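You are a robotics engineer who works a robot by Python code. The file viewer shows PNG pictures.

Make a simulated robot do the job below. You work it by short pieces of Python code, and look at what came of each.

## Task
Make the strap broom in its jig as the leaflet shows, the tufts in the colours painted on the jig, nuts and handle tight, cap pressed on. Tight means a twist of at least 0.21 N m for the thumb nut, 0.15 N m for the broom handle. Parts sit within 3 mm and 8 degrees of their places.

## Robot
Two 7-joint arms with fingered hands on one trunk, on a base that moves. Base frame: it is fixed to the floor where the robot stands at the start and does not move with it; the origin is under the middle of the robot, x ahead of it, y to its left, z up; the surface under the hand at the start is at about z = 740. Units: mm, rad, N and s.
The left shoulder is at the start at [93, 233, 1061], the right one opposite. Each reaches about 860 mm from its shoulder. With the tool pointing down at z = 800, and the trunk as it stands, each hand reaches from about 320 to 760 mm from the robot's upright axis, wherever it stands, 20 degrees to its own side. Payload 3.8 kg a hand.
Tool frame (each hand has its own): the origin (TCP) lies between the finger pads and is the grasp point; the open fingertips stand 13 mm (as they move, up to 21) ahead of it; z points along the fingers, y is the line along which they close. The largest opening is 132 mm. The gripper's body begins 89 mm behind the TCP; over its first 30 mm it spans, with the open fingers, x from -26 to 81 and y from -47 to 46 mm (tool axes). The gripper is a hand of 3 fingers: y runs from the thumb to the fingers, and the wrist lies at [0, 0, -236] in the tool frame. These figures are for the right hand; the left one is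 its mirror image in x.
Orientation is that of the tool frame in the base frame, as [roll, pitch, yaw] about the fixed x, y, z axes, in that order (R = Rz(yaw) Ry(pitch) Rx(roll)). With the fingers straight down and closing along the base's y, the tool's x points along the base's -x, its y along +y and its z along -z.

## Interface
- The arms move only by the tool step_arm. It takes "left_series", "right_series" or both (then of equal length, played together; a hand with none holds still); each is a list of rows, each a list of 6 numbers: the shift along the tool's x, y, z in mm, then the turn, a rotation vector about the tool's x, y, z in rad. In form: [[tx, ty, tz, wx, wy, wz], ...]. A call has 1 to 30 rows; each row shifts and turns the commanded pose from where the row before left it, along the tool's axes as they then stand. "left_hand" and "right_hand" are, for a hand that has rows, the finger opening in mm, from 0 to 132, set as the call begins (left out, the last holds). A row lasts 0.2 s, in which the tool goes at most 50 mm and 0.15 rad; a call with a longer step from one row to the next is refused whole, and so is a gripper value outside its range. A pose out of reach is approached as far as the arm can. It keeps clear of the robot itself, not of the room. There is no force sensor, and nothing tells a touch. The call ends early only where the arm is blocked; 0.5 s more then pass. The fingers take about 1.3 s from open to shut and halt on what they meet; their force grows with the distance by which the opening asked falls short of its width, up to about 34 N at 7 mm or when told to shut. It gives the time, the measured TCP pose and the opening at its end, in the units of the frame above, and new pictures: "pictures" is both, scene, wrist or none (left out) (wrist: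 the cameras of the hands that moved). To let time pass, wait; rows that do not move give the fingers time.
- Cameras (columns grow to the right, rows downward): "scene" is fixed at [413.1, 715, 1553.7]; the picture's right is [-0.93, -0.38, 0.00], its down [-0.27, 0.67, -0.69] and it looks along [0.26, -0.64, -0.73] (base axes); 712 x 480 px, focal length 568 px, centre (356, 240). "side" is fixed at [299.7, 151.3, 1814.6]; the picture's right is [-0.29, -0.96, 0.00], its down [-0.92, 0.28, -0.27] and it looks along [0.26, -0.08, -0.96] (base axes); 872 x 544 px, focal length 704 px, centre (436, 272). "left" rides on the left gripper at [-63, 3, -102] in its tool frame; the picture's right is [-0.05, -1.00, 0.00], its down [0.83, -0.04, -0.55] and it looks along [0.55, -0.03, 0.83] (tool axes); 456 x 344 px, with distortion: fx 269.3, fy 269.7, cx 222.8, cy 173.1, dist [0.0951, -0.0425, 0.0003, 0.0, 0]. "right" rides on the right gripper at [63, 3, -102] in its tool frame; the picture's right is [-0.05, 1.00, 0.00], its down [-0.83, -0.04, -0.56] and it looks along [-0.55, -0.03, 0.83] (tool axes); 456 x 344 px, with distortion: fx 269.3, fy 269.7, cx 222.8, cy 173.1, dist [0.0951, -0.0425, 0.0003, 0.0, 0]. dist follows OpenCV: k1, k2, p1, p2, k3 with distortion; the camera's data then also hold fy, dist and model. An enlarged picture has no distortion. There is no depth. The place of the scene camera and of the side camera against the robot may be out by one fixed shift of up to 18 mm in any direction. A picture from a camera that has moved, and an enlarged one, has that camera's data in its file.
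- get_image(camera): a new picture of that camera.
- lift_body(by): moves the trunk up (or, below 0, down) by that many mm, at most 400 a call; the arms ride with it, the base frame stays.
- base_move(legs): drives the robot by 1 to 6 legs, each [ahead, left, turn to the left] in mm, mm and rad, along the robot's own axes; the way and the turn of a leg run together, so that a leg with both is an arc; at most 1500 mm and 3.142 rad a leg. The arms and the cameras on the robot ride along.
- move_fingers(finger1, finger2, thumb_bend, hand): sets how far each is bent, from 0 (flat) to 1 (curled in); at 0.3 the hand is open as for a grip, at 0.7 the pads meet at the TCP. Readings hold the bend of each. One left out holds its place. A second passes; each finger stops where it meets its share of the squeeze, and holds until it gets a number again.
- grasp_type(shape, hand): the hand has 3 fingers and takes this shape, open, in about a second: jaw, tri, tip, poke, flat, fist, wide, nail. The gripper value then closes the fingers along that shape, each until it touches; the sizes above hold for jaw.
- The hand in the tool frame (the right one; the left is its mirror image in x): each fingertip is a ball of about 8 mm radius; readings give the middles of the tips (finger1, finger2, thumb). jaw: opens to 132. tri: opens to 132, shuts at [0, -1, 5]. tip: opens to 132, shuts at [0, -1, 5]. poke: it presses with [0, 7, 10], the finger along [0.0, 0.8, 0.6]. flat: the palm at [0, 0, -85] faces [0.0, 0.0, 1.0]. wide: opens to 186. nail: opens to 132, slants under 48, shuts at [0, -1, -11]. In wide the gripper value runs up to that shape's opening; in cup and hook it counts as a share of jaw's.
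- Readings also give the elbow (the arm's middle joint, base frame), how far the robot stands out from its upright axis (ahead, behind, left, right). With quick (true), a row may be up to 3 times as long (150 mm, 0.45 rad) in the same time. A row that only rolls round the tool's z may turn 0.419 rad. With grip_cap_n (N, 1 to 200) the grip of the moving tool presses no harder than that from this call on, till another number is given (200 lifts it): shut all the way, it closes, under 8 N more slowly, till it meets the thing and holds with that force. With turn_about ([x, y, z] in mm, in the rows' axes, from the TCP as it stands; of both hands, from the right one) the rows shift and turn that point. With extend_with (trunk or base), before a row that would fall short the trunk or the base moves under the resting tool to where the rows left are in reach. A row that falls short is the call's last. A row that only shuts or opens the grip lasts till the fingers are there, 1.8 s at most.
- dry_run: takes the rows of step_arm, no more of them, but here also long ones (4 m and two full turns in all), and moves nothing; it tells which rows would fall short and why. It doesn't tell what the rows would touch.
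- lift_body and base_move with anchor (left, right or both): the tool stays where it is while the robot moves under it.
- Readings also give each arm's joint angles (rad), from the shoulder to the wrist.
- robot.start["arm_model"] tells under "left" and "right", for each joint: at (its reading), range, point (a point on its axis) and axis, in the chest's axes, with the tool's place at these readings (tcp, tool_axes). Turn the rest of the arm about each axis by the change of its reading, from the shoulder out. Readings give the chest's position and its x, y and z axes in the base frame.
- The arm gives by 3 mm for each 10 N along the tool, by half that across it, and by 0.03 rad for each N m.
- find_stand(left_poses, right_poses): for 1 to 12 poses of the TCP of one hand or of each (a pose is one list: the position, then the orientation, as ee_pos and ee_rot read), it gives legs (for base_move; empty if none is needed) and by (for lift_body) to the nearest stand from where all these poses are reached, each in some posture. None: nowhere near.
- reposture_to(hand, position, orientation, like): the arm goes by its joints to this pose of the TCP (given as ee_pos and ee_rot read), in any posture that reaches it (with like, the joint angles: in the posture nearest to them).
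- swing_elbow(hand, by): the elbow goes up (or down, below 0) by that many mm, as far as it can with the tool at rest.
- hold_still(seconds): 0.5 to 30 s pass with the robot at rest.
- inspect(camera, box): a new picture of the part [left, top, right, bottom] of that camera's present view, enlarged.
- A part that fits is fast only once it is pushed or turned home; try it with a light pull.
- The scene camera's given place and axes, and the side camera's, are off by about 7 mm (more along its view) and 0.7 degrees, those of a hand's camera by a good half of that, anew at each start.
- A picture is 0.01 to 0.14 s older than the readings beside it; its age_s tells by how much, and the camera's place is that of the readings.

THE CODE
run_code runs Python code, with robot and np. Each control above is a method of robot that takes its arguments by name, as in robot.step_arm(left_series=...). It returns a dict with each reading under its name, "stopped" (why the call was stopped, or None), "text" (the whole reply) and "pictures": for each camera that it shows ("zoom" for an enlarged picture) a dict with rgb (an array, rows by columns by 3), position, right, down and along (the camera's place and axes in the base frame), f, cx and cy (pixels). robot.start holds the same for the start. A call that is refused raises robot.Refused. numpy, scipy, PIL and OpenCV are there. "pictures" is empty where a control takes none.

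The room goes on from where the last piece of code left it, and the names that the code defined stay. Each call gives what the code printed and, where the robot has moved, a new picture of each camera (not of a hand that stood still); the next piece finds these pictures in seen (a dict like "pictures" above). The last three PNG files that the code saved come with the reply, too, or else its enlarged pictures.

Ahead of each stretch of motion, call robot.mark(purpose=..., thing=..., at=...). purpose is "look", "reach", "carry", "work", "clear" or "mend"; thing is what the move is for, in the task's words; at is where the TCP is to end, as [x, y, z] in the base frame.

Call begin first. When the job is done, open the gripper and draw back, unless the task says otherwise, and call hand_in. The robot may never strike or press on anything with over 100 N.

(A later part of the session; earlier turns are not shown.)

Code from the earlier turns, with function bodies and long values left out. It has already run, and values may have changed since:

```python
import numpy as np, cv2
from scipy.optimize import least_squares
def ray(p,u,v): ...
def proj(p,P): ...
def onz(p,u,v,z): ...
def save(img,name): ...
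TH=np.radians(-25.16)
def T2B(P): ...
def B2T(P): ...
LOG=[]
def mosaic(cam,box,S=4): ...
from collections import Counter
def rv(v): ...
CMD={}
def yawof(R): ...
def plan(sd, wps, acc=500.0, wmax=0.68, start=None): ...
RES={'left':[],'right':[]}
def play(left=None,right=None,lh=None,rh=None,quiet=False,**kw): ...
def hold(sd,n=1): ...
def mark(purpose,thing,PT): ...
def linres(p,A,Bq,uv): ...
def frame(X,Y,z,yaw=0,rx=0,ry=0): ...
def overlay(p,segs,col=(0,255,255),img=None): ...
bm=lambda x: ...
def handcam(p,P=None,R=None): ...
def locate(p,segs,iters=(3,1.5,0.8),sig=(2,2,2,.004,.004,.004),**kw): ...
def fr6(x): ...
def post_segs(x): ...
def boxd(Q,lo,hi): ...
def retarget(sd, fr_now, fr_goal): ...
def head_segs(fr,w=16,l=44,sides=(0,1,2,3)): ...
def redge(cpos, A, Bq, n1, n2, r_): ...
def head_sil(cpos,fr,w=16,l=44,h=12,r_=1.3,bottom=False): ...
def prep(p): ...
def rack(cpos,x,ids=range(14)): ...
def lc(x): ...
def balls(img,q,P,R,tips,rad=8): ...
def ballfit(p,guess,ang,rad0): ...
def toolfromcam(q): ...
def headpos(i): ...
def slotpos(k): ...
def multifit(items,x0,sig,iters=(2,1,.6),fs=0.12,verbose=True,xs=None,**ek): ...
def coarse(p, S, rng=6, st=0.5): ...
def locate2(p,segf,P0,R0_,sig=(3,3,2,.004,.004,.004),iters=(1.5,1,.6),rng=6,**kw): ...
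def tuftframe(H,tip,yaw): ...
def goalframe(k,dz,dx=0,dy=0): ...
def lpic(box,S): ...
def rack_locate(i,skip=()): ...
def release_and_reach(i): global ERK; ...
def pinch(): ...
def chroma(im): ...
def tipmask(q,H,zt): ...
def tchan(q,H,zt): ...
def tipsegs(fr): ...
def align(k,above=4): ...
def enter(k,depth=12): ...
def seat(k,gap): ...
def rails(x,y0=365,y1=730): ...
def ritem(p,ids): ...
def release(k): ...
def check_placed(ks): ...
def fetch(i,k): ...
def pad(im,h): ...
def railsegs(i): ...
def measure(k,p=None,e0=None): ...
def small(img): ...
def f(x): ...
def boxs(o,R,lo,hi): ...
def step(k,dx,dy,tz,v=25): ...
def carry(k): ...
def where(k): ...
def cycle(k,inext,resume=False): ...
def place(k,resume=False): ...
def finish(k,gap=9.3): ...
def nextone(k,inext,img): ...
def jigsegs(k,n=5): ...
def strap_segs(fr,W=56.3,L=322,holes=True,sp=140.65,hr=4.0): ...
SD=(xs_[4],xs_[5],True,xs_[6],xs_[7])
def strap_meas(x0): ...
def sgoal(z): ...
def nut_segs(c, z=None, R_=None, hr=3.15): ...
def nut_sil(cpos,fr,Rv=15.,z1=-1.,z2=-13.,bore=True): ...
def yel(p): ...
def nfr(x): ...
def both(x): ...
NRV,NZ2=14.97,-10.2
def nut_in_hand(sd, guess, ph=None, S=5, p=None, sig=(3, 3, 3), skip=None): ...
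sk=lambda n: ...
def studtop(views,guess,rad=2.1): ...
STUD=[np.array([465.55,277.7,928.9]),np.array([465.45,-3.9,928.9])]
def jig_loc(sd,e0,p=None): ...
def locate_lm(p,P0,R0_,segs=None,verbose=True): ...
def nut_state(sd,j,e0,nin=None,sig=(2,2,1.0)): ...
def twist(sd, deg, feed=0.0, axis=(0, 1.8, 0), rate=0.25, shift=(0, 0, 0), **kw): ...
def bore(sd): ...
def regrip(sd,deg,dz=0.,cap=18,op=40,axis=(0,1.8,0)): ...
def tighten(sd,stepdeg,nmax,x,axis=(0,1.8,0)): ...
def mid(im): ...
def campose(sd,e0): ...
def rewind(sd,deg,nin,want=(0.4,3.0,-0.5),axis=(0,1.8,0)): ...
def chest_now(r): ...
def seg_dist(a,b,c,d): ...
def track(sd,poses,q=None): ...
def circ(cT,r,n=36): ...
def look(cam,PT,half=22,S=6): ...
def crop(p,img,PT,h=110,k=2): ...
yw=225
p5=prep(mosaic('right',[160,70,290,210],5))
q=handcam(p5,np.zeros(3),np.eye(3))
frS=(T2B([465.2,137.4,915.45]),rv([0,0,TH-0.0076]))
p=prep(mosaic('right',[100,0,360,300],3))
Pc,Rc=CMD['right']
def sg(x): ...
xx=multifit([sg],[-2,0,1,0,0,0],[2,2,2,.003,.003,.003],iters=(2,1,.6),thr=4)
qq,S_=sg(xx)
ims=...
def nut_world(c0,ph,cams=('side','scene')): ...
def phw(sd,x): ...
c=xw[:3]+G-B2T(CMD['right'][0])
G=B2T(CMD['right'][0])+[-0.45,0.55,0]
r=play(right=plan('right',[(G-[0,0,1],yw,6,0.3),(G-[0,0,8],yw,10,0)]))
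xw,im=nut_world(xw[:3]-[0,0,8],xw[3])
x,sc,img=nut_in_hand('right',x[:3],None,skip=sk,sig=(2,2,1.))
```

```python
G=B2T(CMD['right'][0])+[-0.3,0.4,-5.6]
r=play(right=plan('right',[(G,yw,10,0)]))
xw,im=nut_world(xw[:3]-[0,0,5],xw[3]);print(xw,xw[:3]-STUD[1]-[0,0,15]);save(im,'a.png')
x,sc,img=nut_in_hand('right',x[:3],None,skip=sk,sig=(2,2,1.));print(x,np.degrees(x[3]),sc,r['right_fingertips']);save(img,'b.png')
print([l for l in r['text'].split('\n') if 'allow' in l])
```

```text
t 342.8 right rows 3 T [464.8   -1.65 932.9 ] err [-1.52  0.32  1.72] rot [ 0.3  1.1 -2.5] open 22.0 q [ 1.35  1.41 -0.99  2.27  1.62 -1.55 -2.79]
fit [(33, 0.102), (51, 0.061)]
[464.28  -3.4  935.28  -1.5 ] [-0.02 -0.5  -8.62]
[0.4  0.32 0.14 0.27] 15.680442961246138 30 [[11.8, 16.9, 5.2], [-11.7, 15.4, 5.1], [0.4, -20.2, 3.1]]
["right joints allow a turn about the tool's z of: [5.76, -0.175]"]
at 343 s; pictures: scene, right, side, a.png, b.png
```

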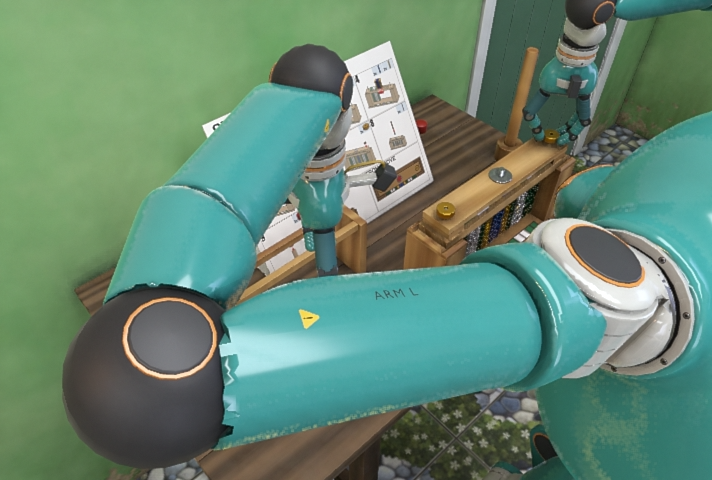

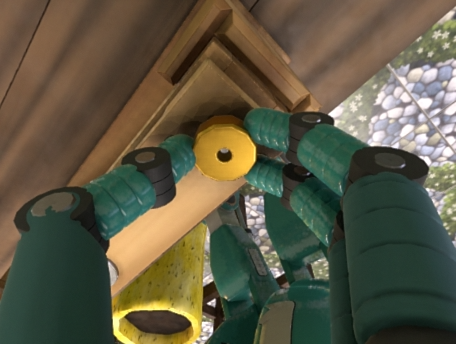

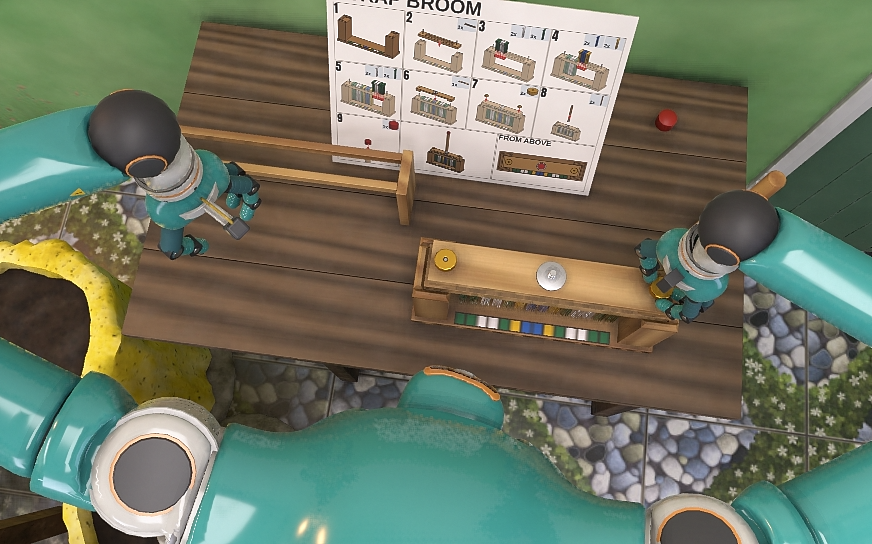

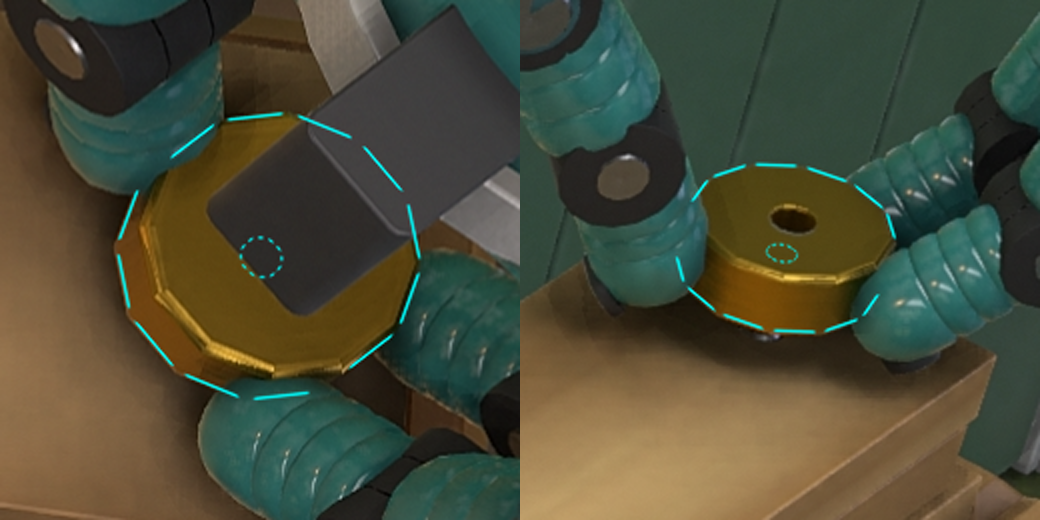

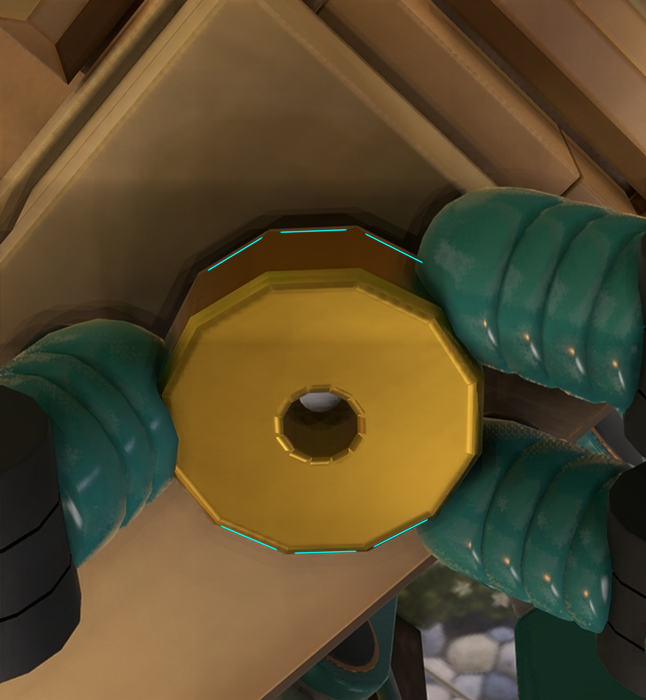

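```python
AXR=(0.5,0.0,0)
mark('work','thumb nut',B2T(CMD['right'][0])-[0,0,4])
b0=bore('right')
r=twist('right',325,feed=1.3,axis=AXR);TOT=325
xw,im=nut_world(xw[:3]-[0,0,1.5],phw('right',x));print(xw,xw[:3]-STUD[1]-[0,0,15]);save(im,'a.png')
x,sc,img=nut_in_hand('right',x[:3],None,skip=sk,sig=(2,2,1.));print(x,np.degrees(x[3]),sc,r['right_fingertips']);save(np.hstack([b0,bore('right')]),'b.png')
```

```text
t 348.0 right rows 24 T [462.95  -4.06 933.9 ] err [-3.23 -1.83  4.02] rot [-0.5  6.2 -2.3] open 23.1 q [ 1.39  1.42 -1.05  2.27  1.62 -1.52  2.88]
fit [(47, 0.096), (44, 0.114)]
[464.31  -3.26 934.37  -0.87] [ 0.01 -0.36 -9.53]
[-0.02  0.33 -0.43  0.25] 14.58850036128973 28 [[11.4, 16.8, 4.2], [-11.7, 15.4, 5.1], [0.0, -20.6, 3.0]]
at 348 s; pictures: scene, right, side, a.png, b.png
```

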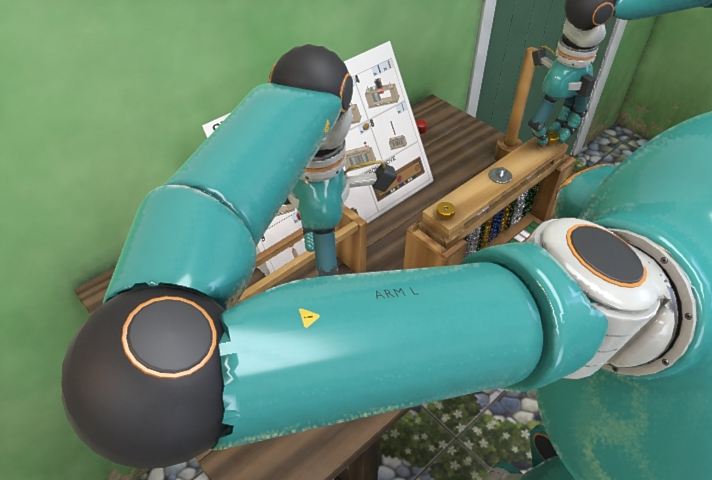

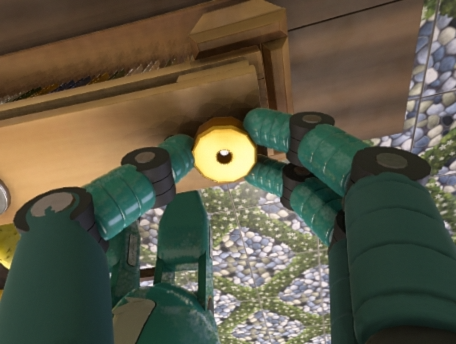

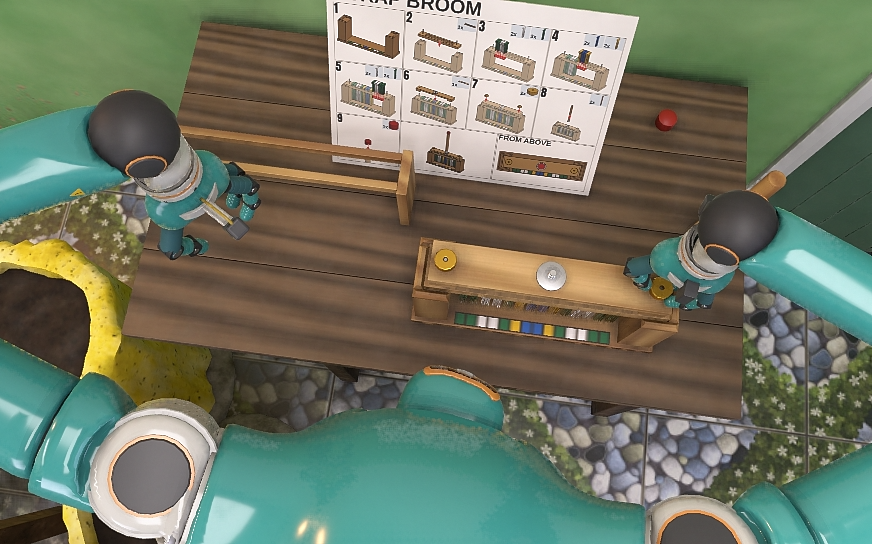

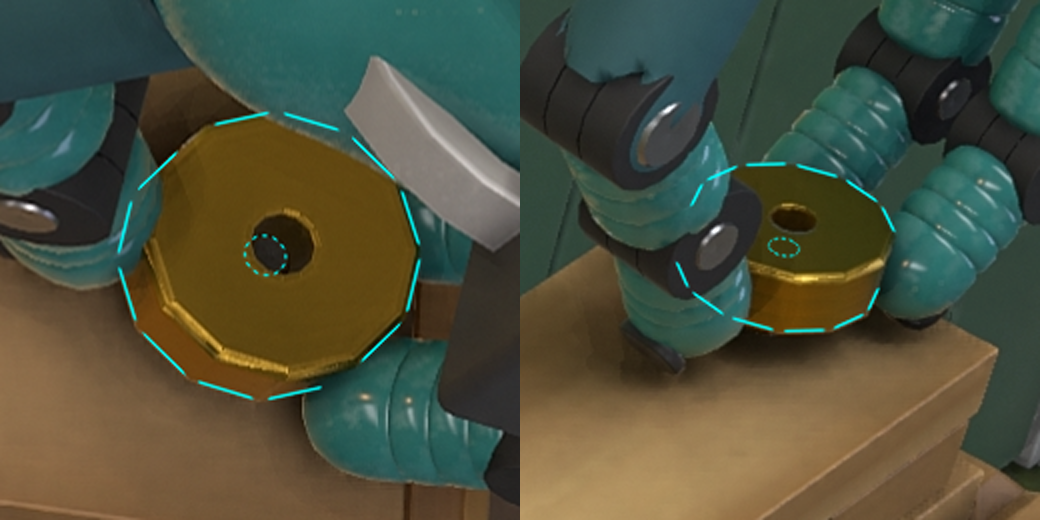

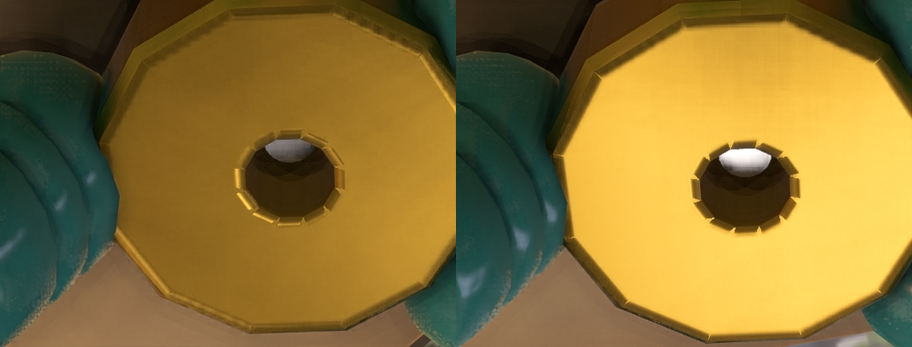

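```python
def stroke_back(sd,x,deg,axis,want,cap=18):
    hk={'left':'lh','right':'rh'}[sd]
    play(**{sd:hold(sd),hk:40},quiet=True)
    x,sc,img=nut_in_hand(sd,x[:3],None,skip=None,sig=(3,3,3));print(' open: nut',x[:3],'ph %.1f'%np.degrees(x[3]),sc)
    rewind(sd,deg,x[:3],want=want,axis=axis)
    x,sc,img=nut_in_hand(sd,want,None,skip=None,sig=(3,3,3));print(' rewound: nut',x[:3],'ph %.1f'%np.degrees(x[3]),sc)
    return x,img
x,img=stroke_back('right',x,330,AXR,(0.5,0.2,0.0));save(img,'a.png')
```

```text
open: nut [-0.28  1.32 -2.5 ] ph 14.3 43
t 353.3 right rows 17 T [463.39  -2.64 932.9 ] err [-1.93  0.32  0.53] rot [-1.1 -0.4  0.3] open 39.6 q [ 1.34  1.41 -0.98  2.28  1.62 -1.55 -2.88]
 rewound: nut [ 1.04  0.04 -0.36] ph 14.8 50
at 353 s; pictures: scene, right, side, a.png
```

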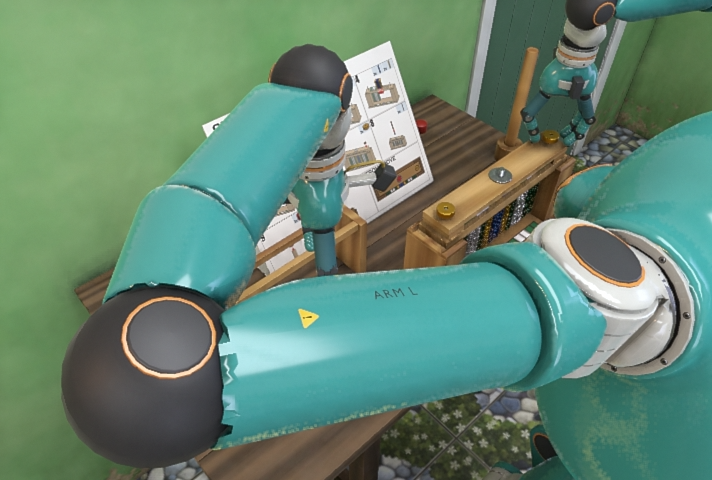

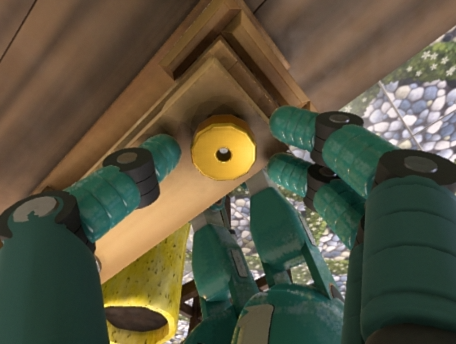

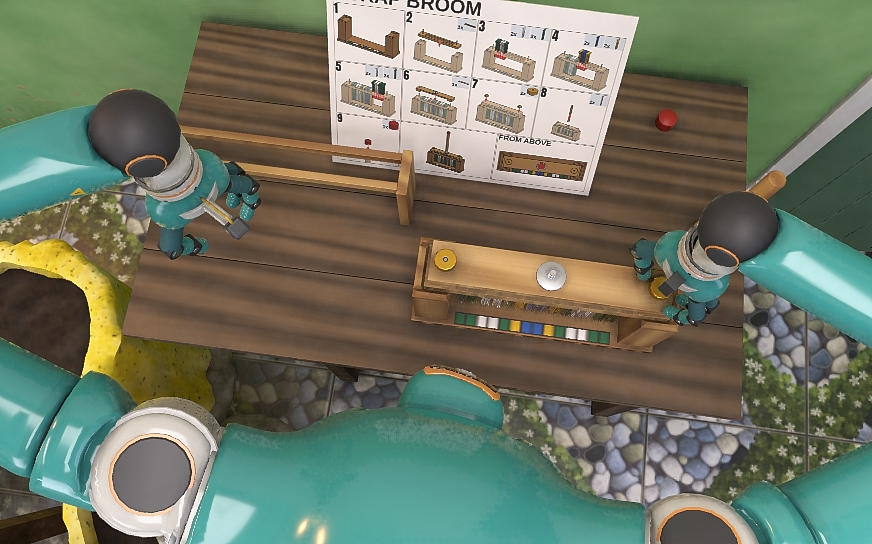

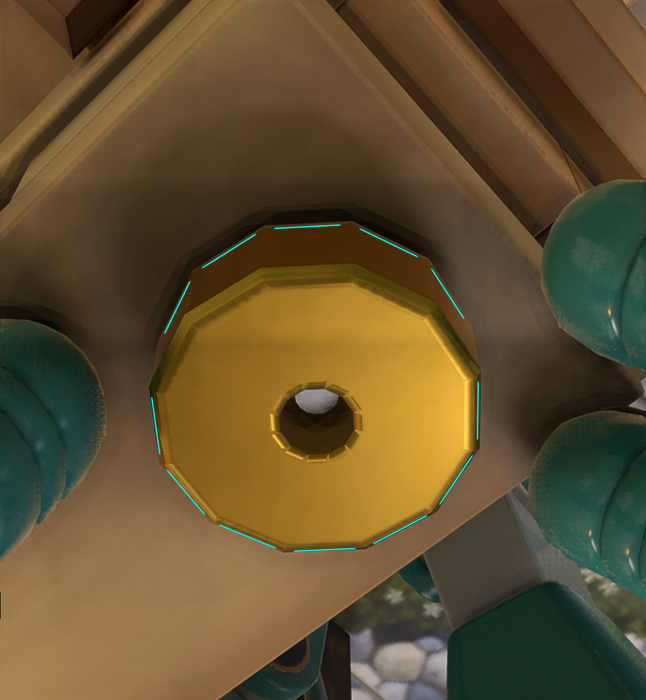

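```python
ims=[]
def small(a): return cv2.resize(a,None,fx=.6,fy=.6,interpolation=cv2.INTER_AREA)
for k in range(2):
    r=play(right=hold('right'),rh=0,grip_cap_n=18,quiet=True);print('grip',r['right_opening'],r['right_fingertips'])
    if not 19<r['right_opening']<26: break
    r=twist('right',330,feed=1.15,axis=AXR);TOT+=330
    x,sc,img=nut_in_hand('right',x[:3],None,skip=sk,sig=(2,2,1.));print(TOT,x[:3],'ph %.1f'%np.degrees(x[3]),sc);ims.append(small(bore('right')))
    xw,im=nut_world(xw[:3]-[0,0,1.1],phw('right',x));print(xw)
    if r['stopped'] or abs(np.degrees(x[3])-15)>4: break
    x,img=stroke_back('right',x,330,AXR,(0.5,0.2,0.5))
save(np.hstack(ims),'a.png');save(img,'b.png')
```

```text
grip 22.2 [[11.9, 17.2, 4.9], [-12.6, 15.7, 4.8], [-0.5, -21.4, 4.3]]
t 360.0 right rows 25 T [462.31  -2.93 932.5 ] err [-2.91  0.27  1.28] rot [-0.6  0.1 -0.3] open 21.0 q [ 1.39  1.43 -1.05  2.28  1.62 -1.51  2.88]
655 [ 0.47  0.58 -0.21] ph 13.9 30
fit [(45, 0.089), (43, 0.134)]
[463.92  -3.16 933.53  -0.85]
 open: nut [0.43 0.54 0.7 ] ph 13.2 48
t 365.2 right rows 17 T [463.57  -2.56 932.1 ] err [-1.63  0.72  1.07] rot [ 4.  -0.8 -1.7] open 39.8 q [ 1.32  1.4  -0.99  2.27  1.6  -1.54 -2.88]
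 rewound: nut [ 0.7   0.31 -0.61] ph 13.5 49
grip 22.8 [[11.8, 17.5, 5.4], [-11.5, 16.3, 5.1], [-0.4, -22.1, 4.2]]
t 372.5 right rows 25 T [462.12  -3.24 932.6 ] err [-2.97  0.28  2.72] rot [ 0.9  1.9 -1.3] open 18.6 q [ 1.38  1.43 -1.04  2.28  1.62 -1.52  2.88]
985 [0.18 0.2  0.44] ph 11.8 27
fit [(42, 0.164), (42, 0.104)]
[463.88  -3.12 932.87  -0.82]
 open: nut [ 0.34 -0.01  1.22] ph 11.8 48
t 378.1 right rows 17 T [463.36  -1.88 932.5 ] err [-1.71  1.16  3.34] rot [-1.3  2.4 -1.7] open 41.3 q [ 1.33  1.4  -0.99  2.27  1.61 -1.54 -2.88]
 rewound: nut [ 1.58 -0.68  0.39] ph 11.8 48
at 378 s; pictures: scene, side, a.png, b.png
```

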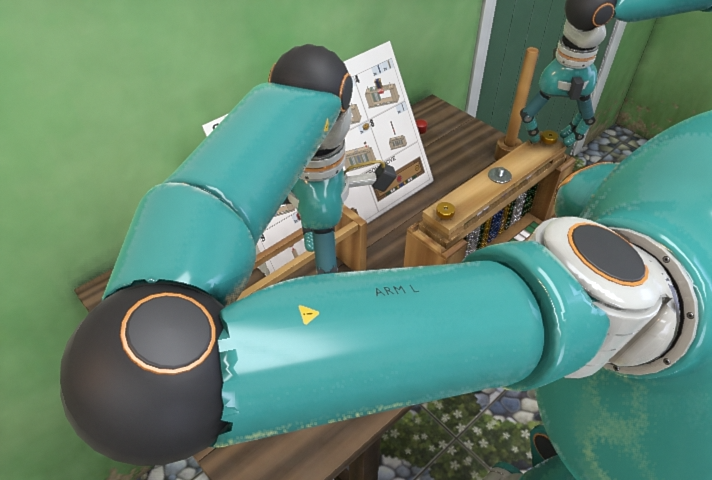

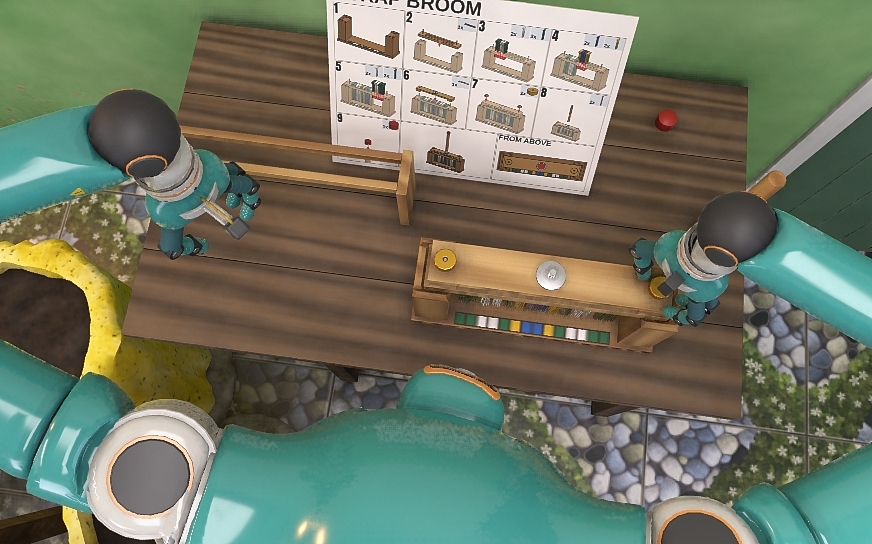

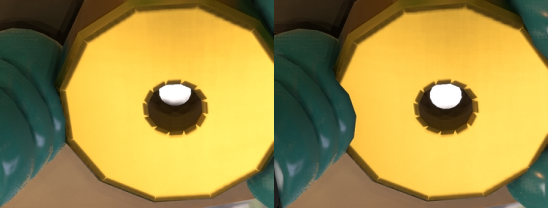

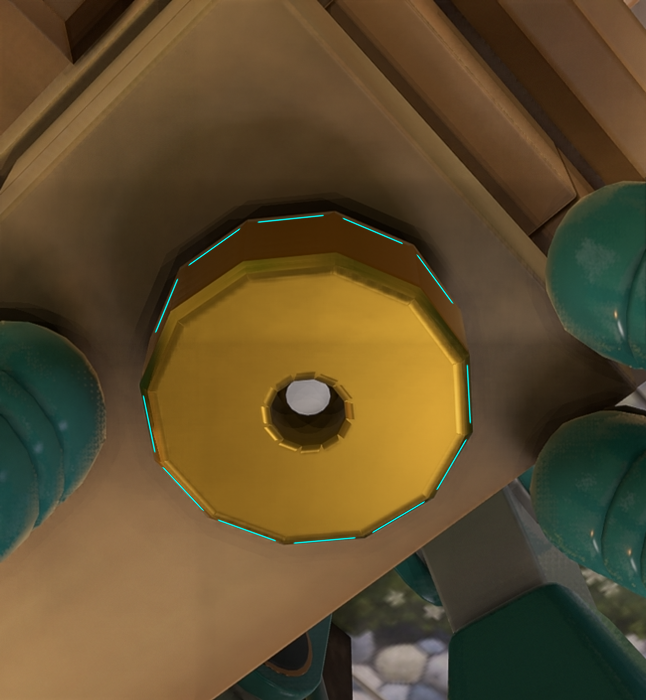

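```python
def snap(sd): return prep(mosaic(sd,[0,0,456,344],2))
def dpose(p1,p2,sd,pose=None,extra=None):
    # motion of the hand between two pictures, from features on floor, table and strap
    P,R=pose or CMD[sd];q1=handcam(p1,P,R)
    g1,g2=[cv2.cvtColor(p['rgb'],cv2.COLOR_RGB2GRAY) for p in(p1,p2)]
    m=np.ones(g1.shape,np.uint8)*255
    for p in(p1,p2):
        a=p['rgb'].astype(int);bad=((a[...,1]>a[...,0]*1.25)&(a[...,2]>a[...,0]*1.15))|(a.max(2)<42)|((a[...,0]>2.6*a[...,2])&(a[...,1]>2*a[...,2]))
        bad=cv2.morphologyEx(bad.astype(np.uint8),cv2.MORPH_OPEN,np.ones((7,7),np.uint8));m[cv2.dilate(bad,np.ones((35,35),np.uint8))>0]=0
    m[:22]=0;m[-22:]=0;m[:,:22]=0;m[:,-22:]=0
    pts=cv2.goodFeaturesToTrack(g1,600,0.004,9,mask=m);pt2,st,er=cv2.calcOpticalFlowPyrLK(g1,g2,pts,None,winSize=(25,25),maxLevel=2)
    X=[];UV=[];K=[]
    for a,b,s in zip(pts[:,0],pt2[:,0],st[:,0]):
        if not s: continue
        o,d=ray(q1,a[0]+.5,a[1]+.5)
        if d[2]>-.2: continue
        at=lambda z:B2T(o+d*(z-o[2])/d[2])
        A=at(915.45);Bq=at(870);Cq=at(737.5)
        if 435<A[0]<495 and -26<A[1]<300: X.append(A);K.append('s')
        elif 420<Bq[0]<510 and -50<Bq[1]<330: X.append(Bq);K.append('j')
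        elif 332<Cq[0]<850 and -170<Cq[1]<750: X.append(Cq);K.append('t')
        else: X.append(at(0));K.append('f')
        UV.append(b+.5)
    X=T2B(np.array(X));UV=np.array(UV)
    def f(x):
        e=(proj(handcam(p2,P+T2B(x[:3]),rv(T2B(x[3:]))@R),X)-UV)/.15;n=np.linalg.norm(e,axis=1,keepdims=True)
        return np.r_[(e/(1+(n/1.5)**2)**.35).ravel(),x[:3]/3]
    so=least_squares(f,np.zeros(6),x_scale=[1,1,1,.002,.002,.002]);e=np.linalg.norm(proj(handcam(p2,P+T2B(so.x[:3]),rv(T2B(so.x[3:]))@R),X)-UV,axis=1)
    print(' dpose: shift',so.x[:3],'rot mrad',(so.x[3:]*1000).round(1),dict(Counter(np.array(K)[e<.4].tolist())),'of',len(K))
    return so.x
r=play(right=hold('right'),rh=0,grip_cap_n=18,quiet=True);print('grip',r['right_opening'],r['right_fingertips'])
r=twist('right',330,feed=1.15,axis=AXR);TOT+=330
x,sc,img=nut_in_hand('right',x[:3],None,skip=sk,sig=(2,2,1.));print(TOT,x[:3],'ph %.1f'%np.degrees(x[3]),sc)
xw,im=nut_world(xw[:3]-[0,0,1.1],phw('right',x));print(xw)
p1=snap('right')
play(right=hold('right'),rh=40)
p2=snap('right');dpose(p1,p2,'right')
x,sc,img=nut_in_hand('right',x[:3],None,skip=None,sig=(3,3,3));print(' open: nut',x[:3],'ph %.1f'%np.degrees(x[3]),sc)
save(img,'a.png');save(im,'b.png')
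```

```text
grip 25.0 [[12.3, 17.3, 4.6], [-12.7, 15.5, 5.0], [0.0, -22.6, 3.0]]
t 385.1 right rows 25 T [463.13  -3.98 930.4 ] err [-1.83 -0.7   2.39] rot [-4.   3.8 -1.3] open 22.4 q [ 1.38  1.42 -1.03  2.28  1.62 -1.53  2.88]
1315 [ 1.74 -0.36  0.59] ph 9.9 30
fit [(49, 0.086), (40, 0.082)]
[465.03  -2.76 931.8   -0.78]
t 386.3 right rows 1 T [462.45  -2.75 931.2 ] err [-2.52  0.52  3.19] rot [-1.2  2.2  1.7] open 41.9 q [ 1.38  1.42 -1.03  2.28  1.62 -1.52  2.88]
 dpose: shift [0.26 0.38 0.51] rot mrad [ 3.3 -2.8  4.8] {'f': 375, 'j': 19} of 499
 open: nut [1.61 0.32 1.24] ph 10.2 48
at 386 s; pictures: scene, right, side, a.png, b.png
```

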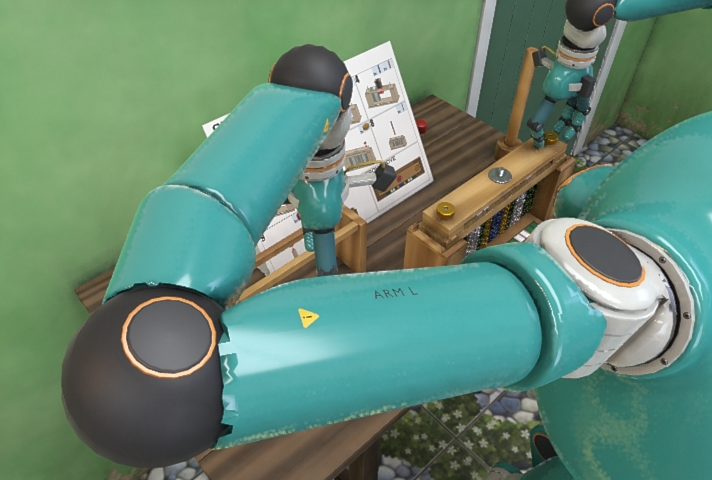

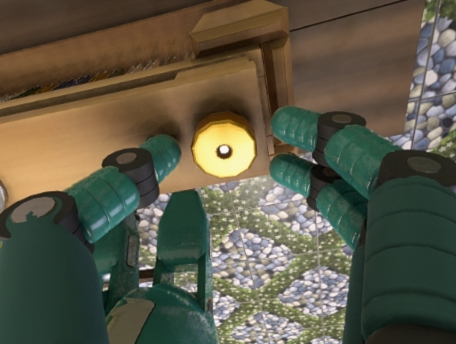

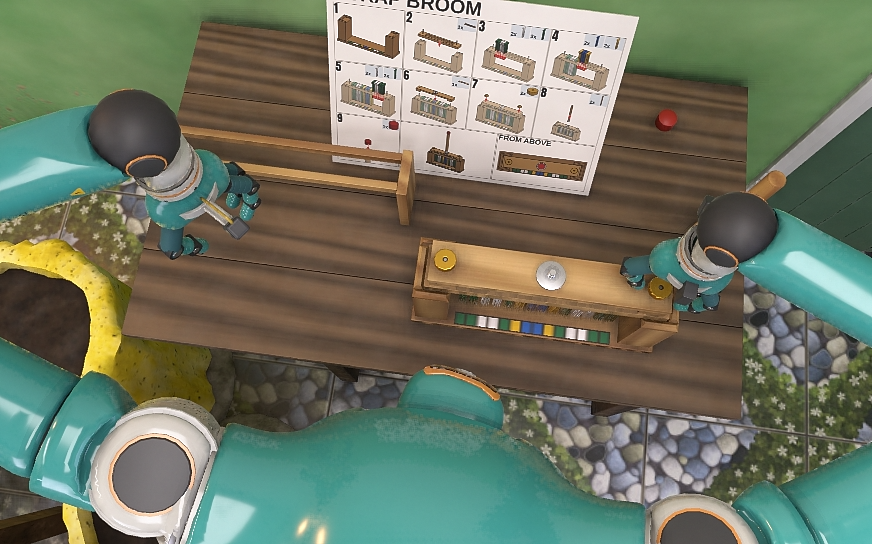

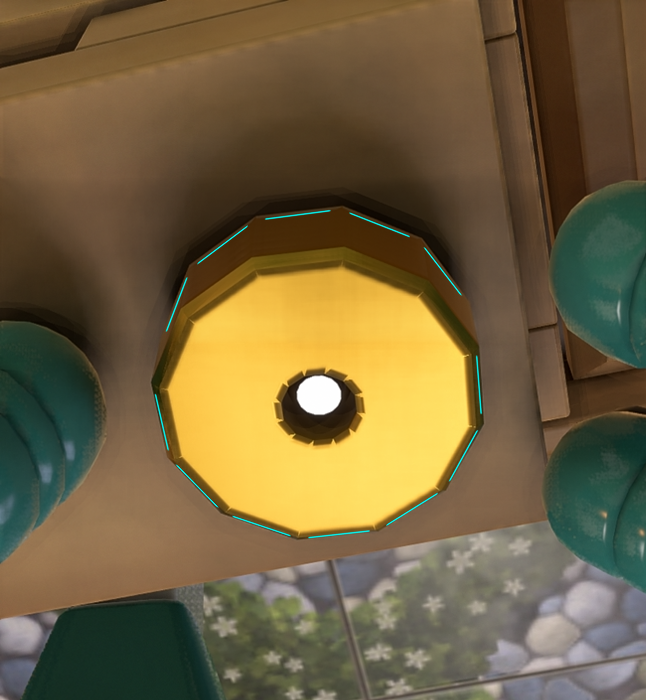

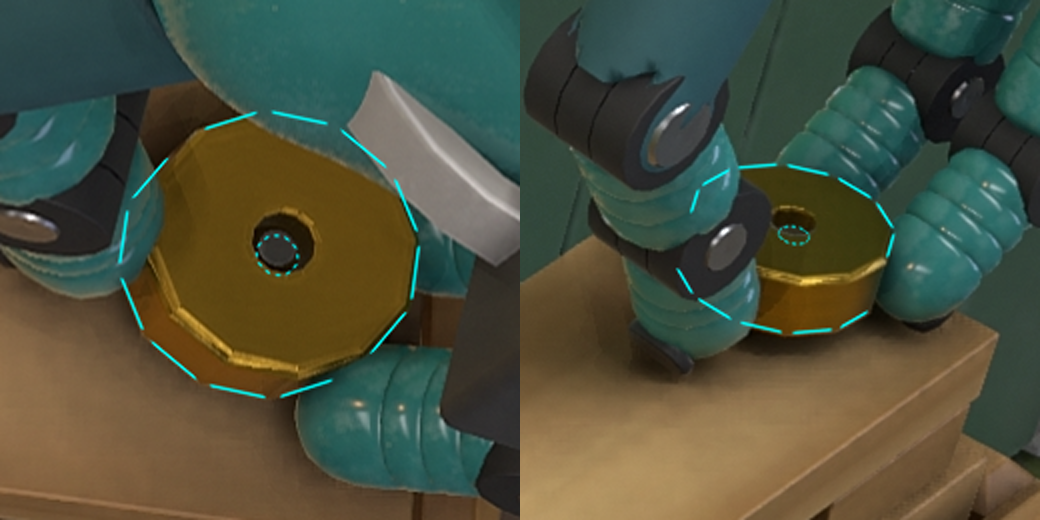

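```python
best=None
for ph in np.arange(0,30,7.5):
    xl,im=nut_world(np.array([465.5,277.7,930.]),np.radians(ph));print(xl)
save(im,'a.png')
prev=None
for i,r_ in enumerate(LOG):
    if 'left_ee_rot' in r_ and 255<r_['t']<330:
        print(i,r_['t'],np.round(B2T(np.array(r_['left_ee_pos'])),1),r_['left_ee_rot'],r_['left_opening'],r_['left_joint angles'],r_['left_fingertips'])
```

```text
fit [(60, 0.064), (60, 0.193)]
[465.33 278.65 930.87   0.12]
fit [(60, 0.056), (60, 0.149)]
[465.33 278.67 930.85   0.14]
fit [(60, 0.056), (60, 0.167)]
[465.31 278.69 930.89   0.17]
fit [(60, 0.175), (60, 0.133)]
[465.24 278.68 931.03   0.33]
135 256.3 [518.  629.2 755.9] [3.14, -0.001, -0.694] 21.1 [1.684, 1.452, -2.11, 1.899, -1.625, 0.749, 2.133] [[-12.0, 19.5, 4.7], [11.9, 18.2, 5.3], [0.6, -17.5, 4.1]]
136 260.3 [465.6 280.8 952. ] [3.14, -0.001, -1.053] 21.0 [2.19, 0.812, -1.759, 2.094, -1.293, 1.119, 2.611] [[-12.0, 19.5, 4.7], [11.9, 18.2, 5.3], [0.6, -17.5, 4.1]]
137 261.4 [466.2 276.5 948.7] [3.14, -0.001, -1.053] 21.0 [2.183, 0.792, -1.761, 2.084, -1.302, 1.114, 2.62] [[-12.0, 19.5, 4.7], [11.9, 18.2, 5.3], [0.6, -17.5, 4.1]]
138 262.5 [466.7 277.8 942.5] [3.14, -0.001, -1.053] 21.0 [2.173, 0.787, -1.77, 2.087, -1.318, 1.103, 2.628] [[-12.0, 19.5, 4.7], [11.9, 18.2, 5.3], [0.6, -17.5, 4.1]]
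139 263.2 [465.2 277.1 938.9] [3.14, -0.001, -1.053] 21.0 [2.166, 0.784, -1.775, 2.087, -1.328, 1.098, 2.632] [[-12.0, 19.5, 4.7], [11.9, 18.2, 5.3], [0.6, -17.5, 4.1]]
140 264.0 [465.9 277.5 934.8] [3.14, -0.005, -1.052] 21.1 [2.161, 0.784, -1.778, 2.091, -1.339, 1.091, 2.639] [[-11.5, 18.1, 5.1], [11.9, 18.2, 5.3], [0.6, -17.5, 4.1]]
141 266.9 [463.5 275.5 934.2] [3.141, 0.005, 2.267] 21.1 [2.004, 0.794, -1.581, 2.1, -1.429, 1.264, -0.272] [[-11.5, 18.1, 5.1], [11.9, 18.2, 5.3], [-0.4, -19.3, 3.3]]
142 269.6 [463.3 279.3 934.1] [3.139, -0.003, -0.318] 21.0 [1.899, 0.798, -1.477, 2.1, -1.475, 1.36, -2.855] [[-11.5, 18.1, 5.1], [11.9, 18.2, 5.3], [-0.4, -19.3, 3.3]]
143 271.0 [463.1 278.5 931.8] [-3.14, 0.001, -0.315] 40.7 [1.897, 0.796, -1.48, 2.1, -1.477, 1.36, -2.85] [[-11.9, 27.5, 5.1], [12.0, 30.3, 5.4], [-0.8, -29.5, 4.1]]
144 274.8 [463.9 278.8 933.4] [-3.138, -0.005, -0.838] 40.0 [2.206, 0.784, -1.803, 2.103, -1.325, 1.073, 2.859] [[-11.9, 27.5, 5.1], [12.5, 27.8, 5.0], [-0.8, -29.5, 4.1]]
145 276.1 [464.1 279.3 933.1] [-3.139, -0.004, -0.844] 21.6 [2.204, 0.784, -1.801, 2.103, -1.325, 1.075, 2.854] [[-11.3, 19.4, 4.9], [12.2, 21.0, 4.4], [-0.7, -18.2, 3.5]]
146 280.8 [464.  279.7 932.1] [3.138, -0.004, -0.28] 21.3 [1.913, 0.803, -1.492, 2.105, -1.471, 1.344, -2.815] [[-11.3, 19.4, 4.9], [11.5, 19.3, 4.5], [-0.7, -18.2, 3.5]]
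147 282.0 [464.  277.6 932.6] [3.138, -0.002, -0.276] 39.5 [1.915, 0.801, -1.492, 2.105, -1.471, 1.344, -2.812] [[-12.1, 27.7, 4.8], [12.2, 28.1, 4.9], [0.1, -29.0, 2.9]]
148 285.9 [464.7 279.7 932. ] [-3.141, -0.002, -0.818] 39.5 [2.201, 0.782, -1.806, 2.101, -1.325, 1.07, 2.876] [[-12.1, 27.7, 4.8], [12.2, 28.1, 4.9], [0.1, -29.0, 2.9]]
149 287.4 [464.6 280.2 931.8] [3.14, -0.002, -0.822] 21.6 [2.201, 0.782, -1.806, 2.103, -1.326, 1.07, 2.873] [[-12.1, 18.1, 4.4], [12.2, 18.9, 4.7], [0.7, -17.1, 3.3]]
150 291.6 [460.2 276.6 932.4] [-3.141, 0.006, 1.095] 21.2 [1.943, 0.799, -1.529, 2.108, -1.457, 1.306, -1.436] [[-12.1, 18.1, 4.4], [12.2, 18.9, 4.7], [0.5, -19.0, 4.2]]
151 293.5 [463.6 279.9 931. ] [3.139, -0.001, -0.301] 20.8 [1.902, 0.805, -1.48, 2.11, -1.477, 1.354, -2.834] [[-12.3, 18.8, 4.8], [12.2, 18.9, 4.7], [0.5, -18.1, 3.4]]
152 294.7 [463.2 280.7 932.4] [3.138, -0.001, -0.297] 38.0 [1.904, 0.806, -1.478, 2.108, -1.473, 1.354, -2.833] [[-12.5, 27.9, 5.9], [12.5, 28.2, 4.8], [0.0, -28.6, 3.5]]
153 297.5 [464.3 276.4 933.5] [-3.136, -0.002, -2.432] 38.7 [2.08, 0.794, -1.67, 2.098, -1.389, 1.187, 1.292] [[-12.5, 27.9, 5.9], [12.5, 28.2, 4.8], [0.0, -28.6, 3.5]]
154 298.9 [464.6 276.5 933.6] [-3.136, -0.002, -2.436] 20.0 [2.08, 0.796, -1.67, 2.098, -1.389, 1.187, 1.286] [[-11.5, 18.0, 5.3], [12.6, 18.4, 5.1], [0.2, -19.1, 3.5]]
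155 300.4 [463.8 275.1 934.3] [-3.139, 0.005, 3.059] 20.0 [2.039, 0.792, -1.623, 2.098, -1.414, 1.23, 0.511] [[-11.5, 18.0, 5.3], [12.6, 17.0, 5.7], [0.2, -19.1, 3.5]]
156 302.4 [461.6 275.5 933.7] [3.141, 0.005, 2.28] 20.0 [2.023, 0.798, -1.592, 2.105, -1.419, 1.257, -0.258] [[-11.5, 18.0, 5.3], [12.6, 17.8, 4.9], [0.2, -19.1, 3.5]]
157 303.8 [461.8 276.  932.8] [3.137, 0.003, 1.49] 19.6 [1.972, 0.798, -1.548, 2.107, -1.445, 1.295, -1.04] [[-11.5, 18.0, 5.3], [12.6, 17.8, 4.9], [0.2, -19.1, 3.5]]
158 305.1 [460.6 277.5 933.3] [3.138, 0.004, 0.705] 19.4 [1.946, 0.805, -1.513, 2.115, -1.454, 1.323, -1.824] [[-11.5, 18.0, 5.3], [12.6, 17.8, 4.9], [0.2, -19.1, 3.5]]
159 306.4 [462.4 279.4 934.1] [3.138, -0.003, -0.08] 19.3 [1.918, 0.805, -1.485, 2.112, -1.47, 1.349, -2.609] [[-12.1, 17.3, 5.8], [12.6, 17.8, 4.9], [0.2, -19.1, 3.5]]
160 308.2 [462.2 279.5 934.4] [3.139, -0.001, -0.076] 39.0 [1.918, 0.805, -1.485, 2.11, -1.468, 1.351, -2.609] [[-11.8, 27.5, 5.2], [11.8, 28.4, 4.7], [0.1, -28.3, 4.2]]
161 311.8 [464.2 279.1 932.8] [-3.142, -0.003, -1.04] 39.2 [2.182, 0.792, -1.777, 2.11, -1.342, 1.096, 2.667] [[-11.8, 27.5, 5.2], [11.8, 28.4, 4.7], [0.1, -28.3, 4.2]]
162 313.3 [464.3 279.5 932.5] [-3.139, -0.003, -1.043] 21.6 [2.182, 0.792, -1.775, 2.11, -1.342, 1.098, 2.662] [[-12.2, 18.1, 4.6], [12.1, 20.5, 4.6], [0.1, -18.5, 3.4]]
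163 315.9 [464.4 275.5 932.1] [-3.139, -0.003, -2.878] 21.5 [2.051, 0.799, -1.634, 2.1, -1.403, 1.216, 0.852] [[-12.2, 18.1, 4.6], [12.5, 18.9, 5.1], [0.1, -18.5, 3.4]]
164 318.4 [461.3 276.1 931. ] [-3.14, 0.006, 1.572] 20.1 [1.963, 0.796, -1.546, 2.103, -1.449, 1.292, -0.96] [[-12.3, 17.1, 5.3], [12.4, 17.1, 3.8], [0.6, -15.5, 3.5]]
165 321.0 [463.5 279.  931.9] [3.139, 0.006, -0.252] 19.7 [1.901, 0.801, -1.484, 2.103, -1.473, 1.351, -2.789] [[-12.3, 17.1, 5.3], [12.0, 17.2, 4.6], [0.6, -15.5, 3.5]]
166 322.1 [461.7 280.3 932.7] [3.14, 0.002, -0.259] 40.7 [1.902, 0.803, -1.484, 2.108, -1.471, 1.353, -2.793] [[-12.4, 28.1, 4.7], [12.1, 30.1, 4.6], [-0.2, -26.8, 4.9]]
167 323.6 [462.2 278.4 932.3] [3.141, 0.001, 0.921] 40.7 [1.943, 0.798, -1.529, 2.101, -1.456, 1.312, -1.618] [[-12.4, 28.1, 4.7], [12.2, 27.8, 4.7], [0.3, -28.8, 4.6]]
168 324.7 [462.8 278.1 932.8] [-3.139, 0.002, 0.918] 22.8 [1.944, 0.798, -1.525, 2.098, -1.452, 1.316, -1.623] [[-11.7, 20.2, 5.0], [12.2, 18.9, 5.2], [-0.2, -21.4, 5.0]]
169 325.7 [462.2 276.9 931.1] [3.138, 0.001, 0.539] 22.8 [1.92, 0.798, -1.504, 2.103, -1.47, 1.333, -1.995] [[-11.5, 18.3, 3.9], [11.7, 18.7, 4.2], [0.2, -18.1, 3.0]]
170 326.6 [463.1 277.9 930.3] [3.135, 0.0, 0.153] 22.7 [1.934, 0.808, -1.501, 2.114, -1.468, 1.333, -2.375] [[-12.4, 17.6, 5.1], [11.7, 18.7, 4.2], [0.2, -18.1, 3.0]]
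171 327.6 [464.  278.8 931.6] [3.134, -0.001, -0.222] 22.5 [1.911, 0.806, -1.477, 2.108, -1.473, 1.354, -2.756] [[-12.4, 18.9, 4.4], [12.9, 16.6, 2.7], [0.2, -18.1, 3.0]]
172 328.8 [463.9 278.7 932. ] [3.137, 0.001, -0.229] 47.2 [1.911, 0.806, -1.477, 2.107, -1.471, 1.356, -2.766] [[-12.4, 31.0, 4.1], [12.5, 30.7, 5.1], [-0.7, -32.7, 3.9]]
at 386 s; pictures: a.png
```

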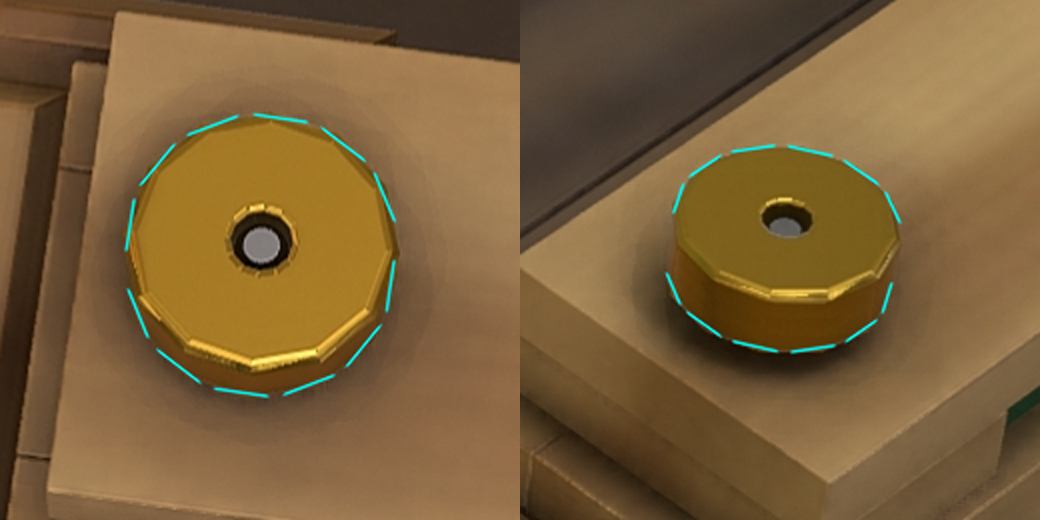

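```python
L=[r_ for r_ in LOG if 'left_ee_rot' in r_ and 255<r_['t']<330]
for e in RES['left'][-42:]: print(np.round(e,1))
print()
for r_ in LOG[-22:]: print(r_['t'],r_['right_ee_rot'],r_['right_opening'],r_['right_joint angles'])
for e in RES['right'][-22:]: print(np.round(e,1))
```

```text
[1.8 2.  0.4 1.2 2.4 0.8]
[ 0.1  2.1 -1.  -0.6  3.   3.1]
[ 0.3  1.4 -1.1 -1.8 -0.6 -2.6]
[ 0.1  1.2  0.1 -1.8 -0.6 -2.6]
[-0.3  2.8 -2.5 -1.9  0.1 -3. ]
[ 0.8  2.1  0.2 -1.9  0.1 -3. ]
[ 1.9  2.5  1.3 -1.9  0.1 -3. ]
[ 0.8  1.4  0.7 -1.9  0.1 -3. ]
[ 1.8  1.5  1.6 -4.2 -3.2 -2. ]
[ 1.1  2.5  1.5 -1.6 -4.8  0.9]
[ 0.4  2.9  2.4 -2.2 -3.3 -1.1]
[0.2 2.1 0.1 1.5 1.2 2. ]
[ 0.1  2.5 -0.5  1.4 -6.   2.6]
[ 0.3  3.1 -0.8  0.8 -4.7 -3.4]
[ 1.2  3.3 -0.7 -2.9 -4.5  2. ]
[ 1.2  1.2 -0.2 -3.2 -2.5  6. ]
[ 0.9  3.4 -1.6 -0.2 -2.1  5.1]
[ 0.8  4.  -1.8 -2.2 -1.3  1.1]
[-1.2  1.9 -0.5 -6.   0.8 -1.8]
[ 0.7  3.6 -1.8 -2.4 -1.3 -1.5]
[ 0.3  4.3 -0.4 -3.4 -1.5  2.5]
[-0.4  2.6 -0.3 -4.1 -4.3  5.5]
[-0.1  2.6 -0.2 -4.1 -4.3  1.5]
[ 0.1  2.2  0.5 -0.7 -5.6 -1.3]
[-0.8  2.5 -0.1 -1.5 -4.8  5.1]
[ 0.3  2.  -1.  -1.2 -5.4  0.5]
[-0.8  2.1 -0.5 -5.1 -1.6  0.9]
[-0.1  3.1  0.3 -2.3 -4.1  1.3]
[-0.3  3.3  0.6 -2.1 -1.9  5.3]
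[ 0.   3.1 -0.2 -2.  -2.2  1.3]
[ 0.2  3.4 -0.5  0.4 -3.9 -1.7]
[ 0.1  2.3 -0.9 -3.9  0.6 -4.1]
[-0.2  2.3 -2.  -6.1 -1.1 -4.7]
[ 0.7  2.6 -1.1 -3.7  5.4  3.9]
[-1.1  3.9 -0.3 -1.9  1.7 -3.1]
[-1.   4.4  0.7 -1.1 -0.4  2.3]
[-0.5  4.1  1.2 -1.4  3.  -0.7]
[-1.3  2.3 -0.5 -2.8 -2.4  4.2]
[-0.9  2.7 -1.3 -5.5 -3.7  2.2]
[-0.6  3.4  0.  -7.2 -2.6 11.2]
[-0.7  3.3  0.4 -4.7  0.   4.2]
[-1.1  2.1  0.6 -5.6 -3.   1.8]

332.6 [3.138, -0.001, -2.078] 47.6 [1.489, 0.627, -1.175, 0.656, 1.433, -1.398, -2.8]
333.8 [3.136, -0.001, -2.078] 47.6 [1.457, 0.515, -1.166, 0.454, 1.417, -1.323, -2.901]
334.9 [3.134, 0.0, -2.078] 28.4 [1.457, 0.515, -1.166, 0.461, 1.417, -1.325, -2.894]
335.7 [3.136, 0.0, -2.077] 23.6 [1.457, 0.515, -1.166, 0.463, 1.415, -1.323, -2.894]
339.4 [-3.141, 0.001, -1.227] 22.1 [1.445, 1.445, -0.935, 2.265, 1.749, -1.62, -2.793]
340.8 [-3.141, 0.003, -1.227] 22.1 [1.372, 1.424, -0.972, 2.272, 1.656, -1.566, -2.793]
342.0 [-3.141, 0.001, -1.227] 22.1 [1.356, 1.417, -0.981, 2.274, 1.632, -1.553, -2.791]
342.8 [3.141, 0.001, -1.227] 22.0 [1.351, 1.412, -0.986, 2.274, 1.621, -1.552, -2.789]
348.0 [3.14, 0.006, -0.616] 23.1 [1.388, 1.422, -1.051, 2.269, 1.625, -1.518, 2.876]
349.5 [-3.139, 0.004, -0.617] 45.4 [1.384, 1.421, -1.051, 2.267, 1.623, -1.511, 2.878]
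353.3 [3.141, -0.001, -1.137] 39.6 [1.337, 1.41, -0.979, 2.276, 1.616, -1.552, -2.878]
354.6 [3.14, -0.001, -1.14] 22.2 [1.337, 1.41, -0.979, 2.276, 1.616, -1.55, -2.875]
360.0 [3.141, 0.0, -0.614] 21.0 [1.388, 1.428, -1.051, 2.278, 1.621, -1.513, 2.88]
361.1 [3.141, 0.002, -0.611] 39.3 [1.389, 1.428, -1.049, 2.278, 1.625, -1.513, 2.876]
365.2 [-3.138, 0.002, -1.139] 39.8 [1.323, 1.403, -0.995, 2.269, 1.602, -1.536, -2.882]
366.5 [-3.141, 0.001, -1.14] 22.8 [1.325, 1.401, -0.997, 2.267, 1.604, -1.539, -2.88]
372.5 [-3.141, 0.002, -0.615] 18.6 [1.381, 1.426, -1.037, 2.278, 1.623, -1.52, 2.88]
374.3 [-3.141, 0.001, -0.615] 41.2 [1.381, 1.428, -1.035, 2.278, 1.625, -1.52, 2.878]
378.1 [3.139, 0.001, -1.139] 41.3 [1.332, 1.401, -0.995, 2.269, 1.606, -1.545, -2.876]
379.6 [3.139, -0.001, -1.143] 25.0 [1.332, 1.401, -0.995, 2.271, 1.606, -1.545, -2.873]
385.1 [3.137, 0.003, -0.615] 22.4 [1.375, 1.421, -1.035, 2.278, 1.618, -1.527, 2.885]
386.3 [3.14, 0.002, -0.612] 41.9 [1.375, 1.421, -1.031, 2.278, 1.618, -1.524, 2.88]
[-1.5 -0.3  1.9 -0.8  3.7  1.7]
[-3.  -1.   2.6 -0.6  5.6  1.7]
[-3.7  0.6  3.6  0.5  7.6  1.7]
[-3.3  0.5  3.3  0.4  5.6  2.7]
[-3.1 -0.5  2.6  1.1  0.3 -2.5]
[-3.7 -0.2  1.4  2.5  1.7 -2.5]
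[-3.1 -1.5  0.9  1.1  0.3 -2.5]
[-1.5  0.3  1.7  0.3  1.1 -2.5]
[-3.2 -1.8  4.  -0.5  6.2 -2.3]
[-1.3 -0.   0.5  3.3  3.5 -3.3]
[-1.9  0.3  0.5 -1.1 -0.4  0.3]
[-1.8  0.3  0.3 -1.9  0.3 -2.7]
[-2.9  0.3  1.3 -0.6  0.1 -0.3]
[-1.3  0.4  2.3 -0.2  2.1  2.7]
[-1.6  0.7  1.1  4.  -0.8 -1.7]
[-2.2  0.3  1.2  1.1  0.4 -2.7]
[-3.   0.3  2.7  0.9  1.9 -1.3]
[-3.1  0.1  3.1  0.8  0.9 -1.3]
[-1.7  1.2  3.3 -1.3  2.4 -1.7]
[-2.   0.8  3.2 -2.6  0.9 -5.7]
[-1.8 -0.7  2.4 -4.   3.8 -1.3]
[-2.5  0.5  3.2 -1.2  2.2  1.7]
at 386 s; pictures: none, as the robot has not moved
```

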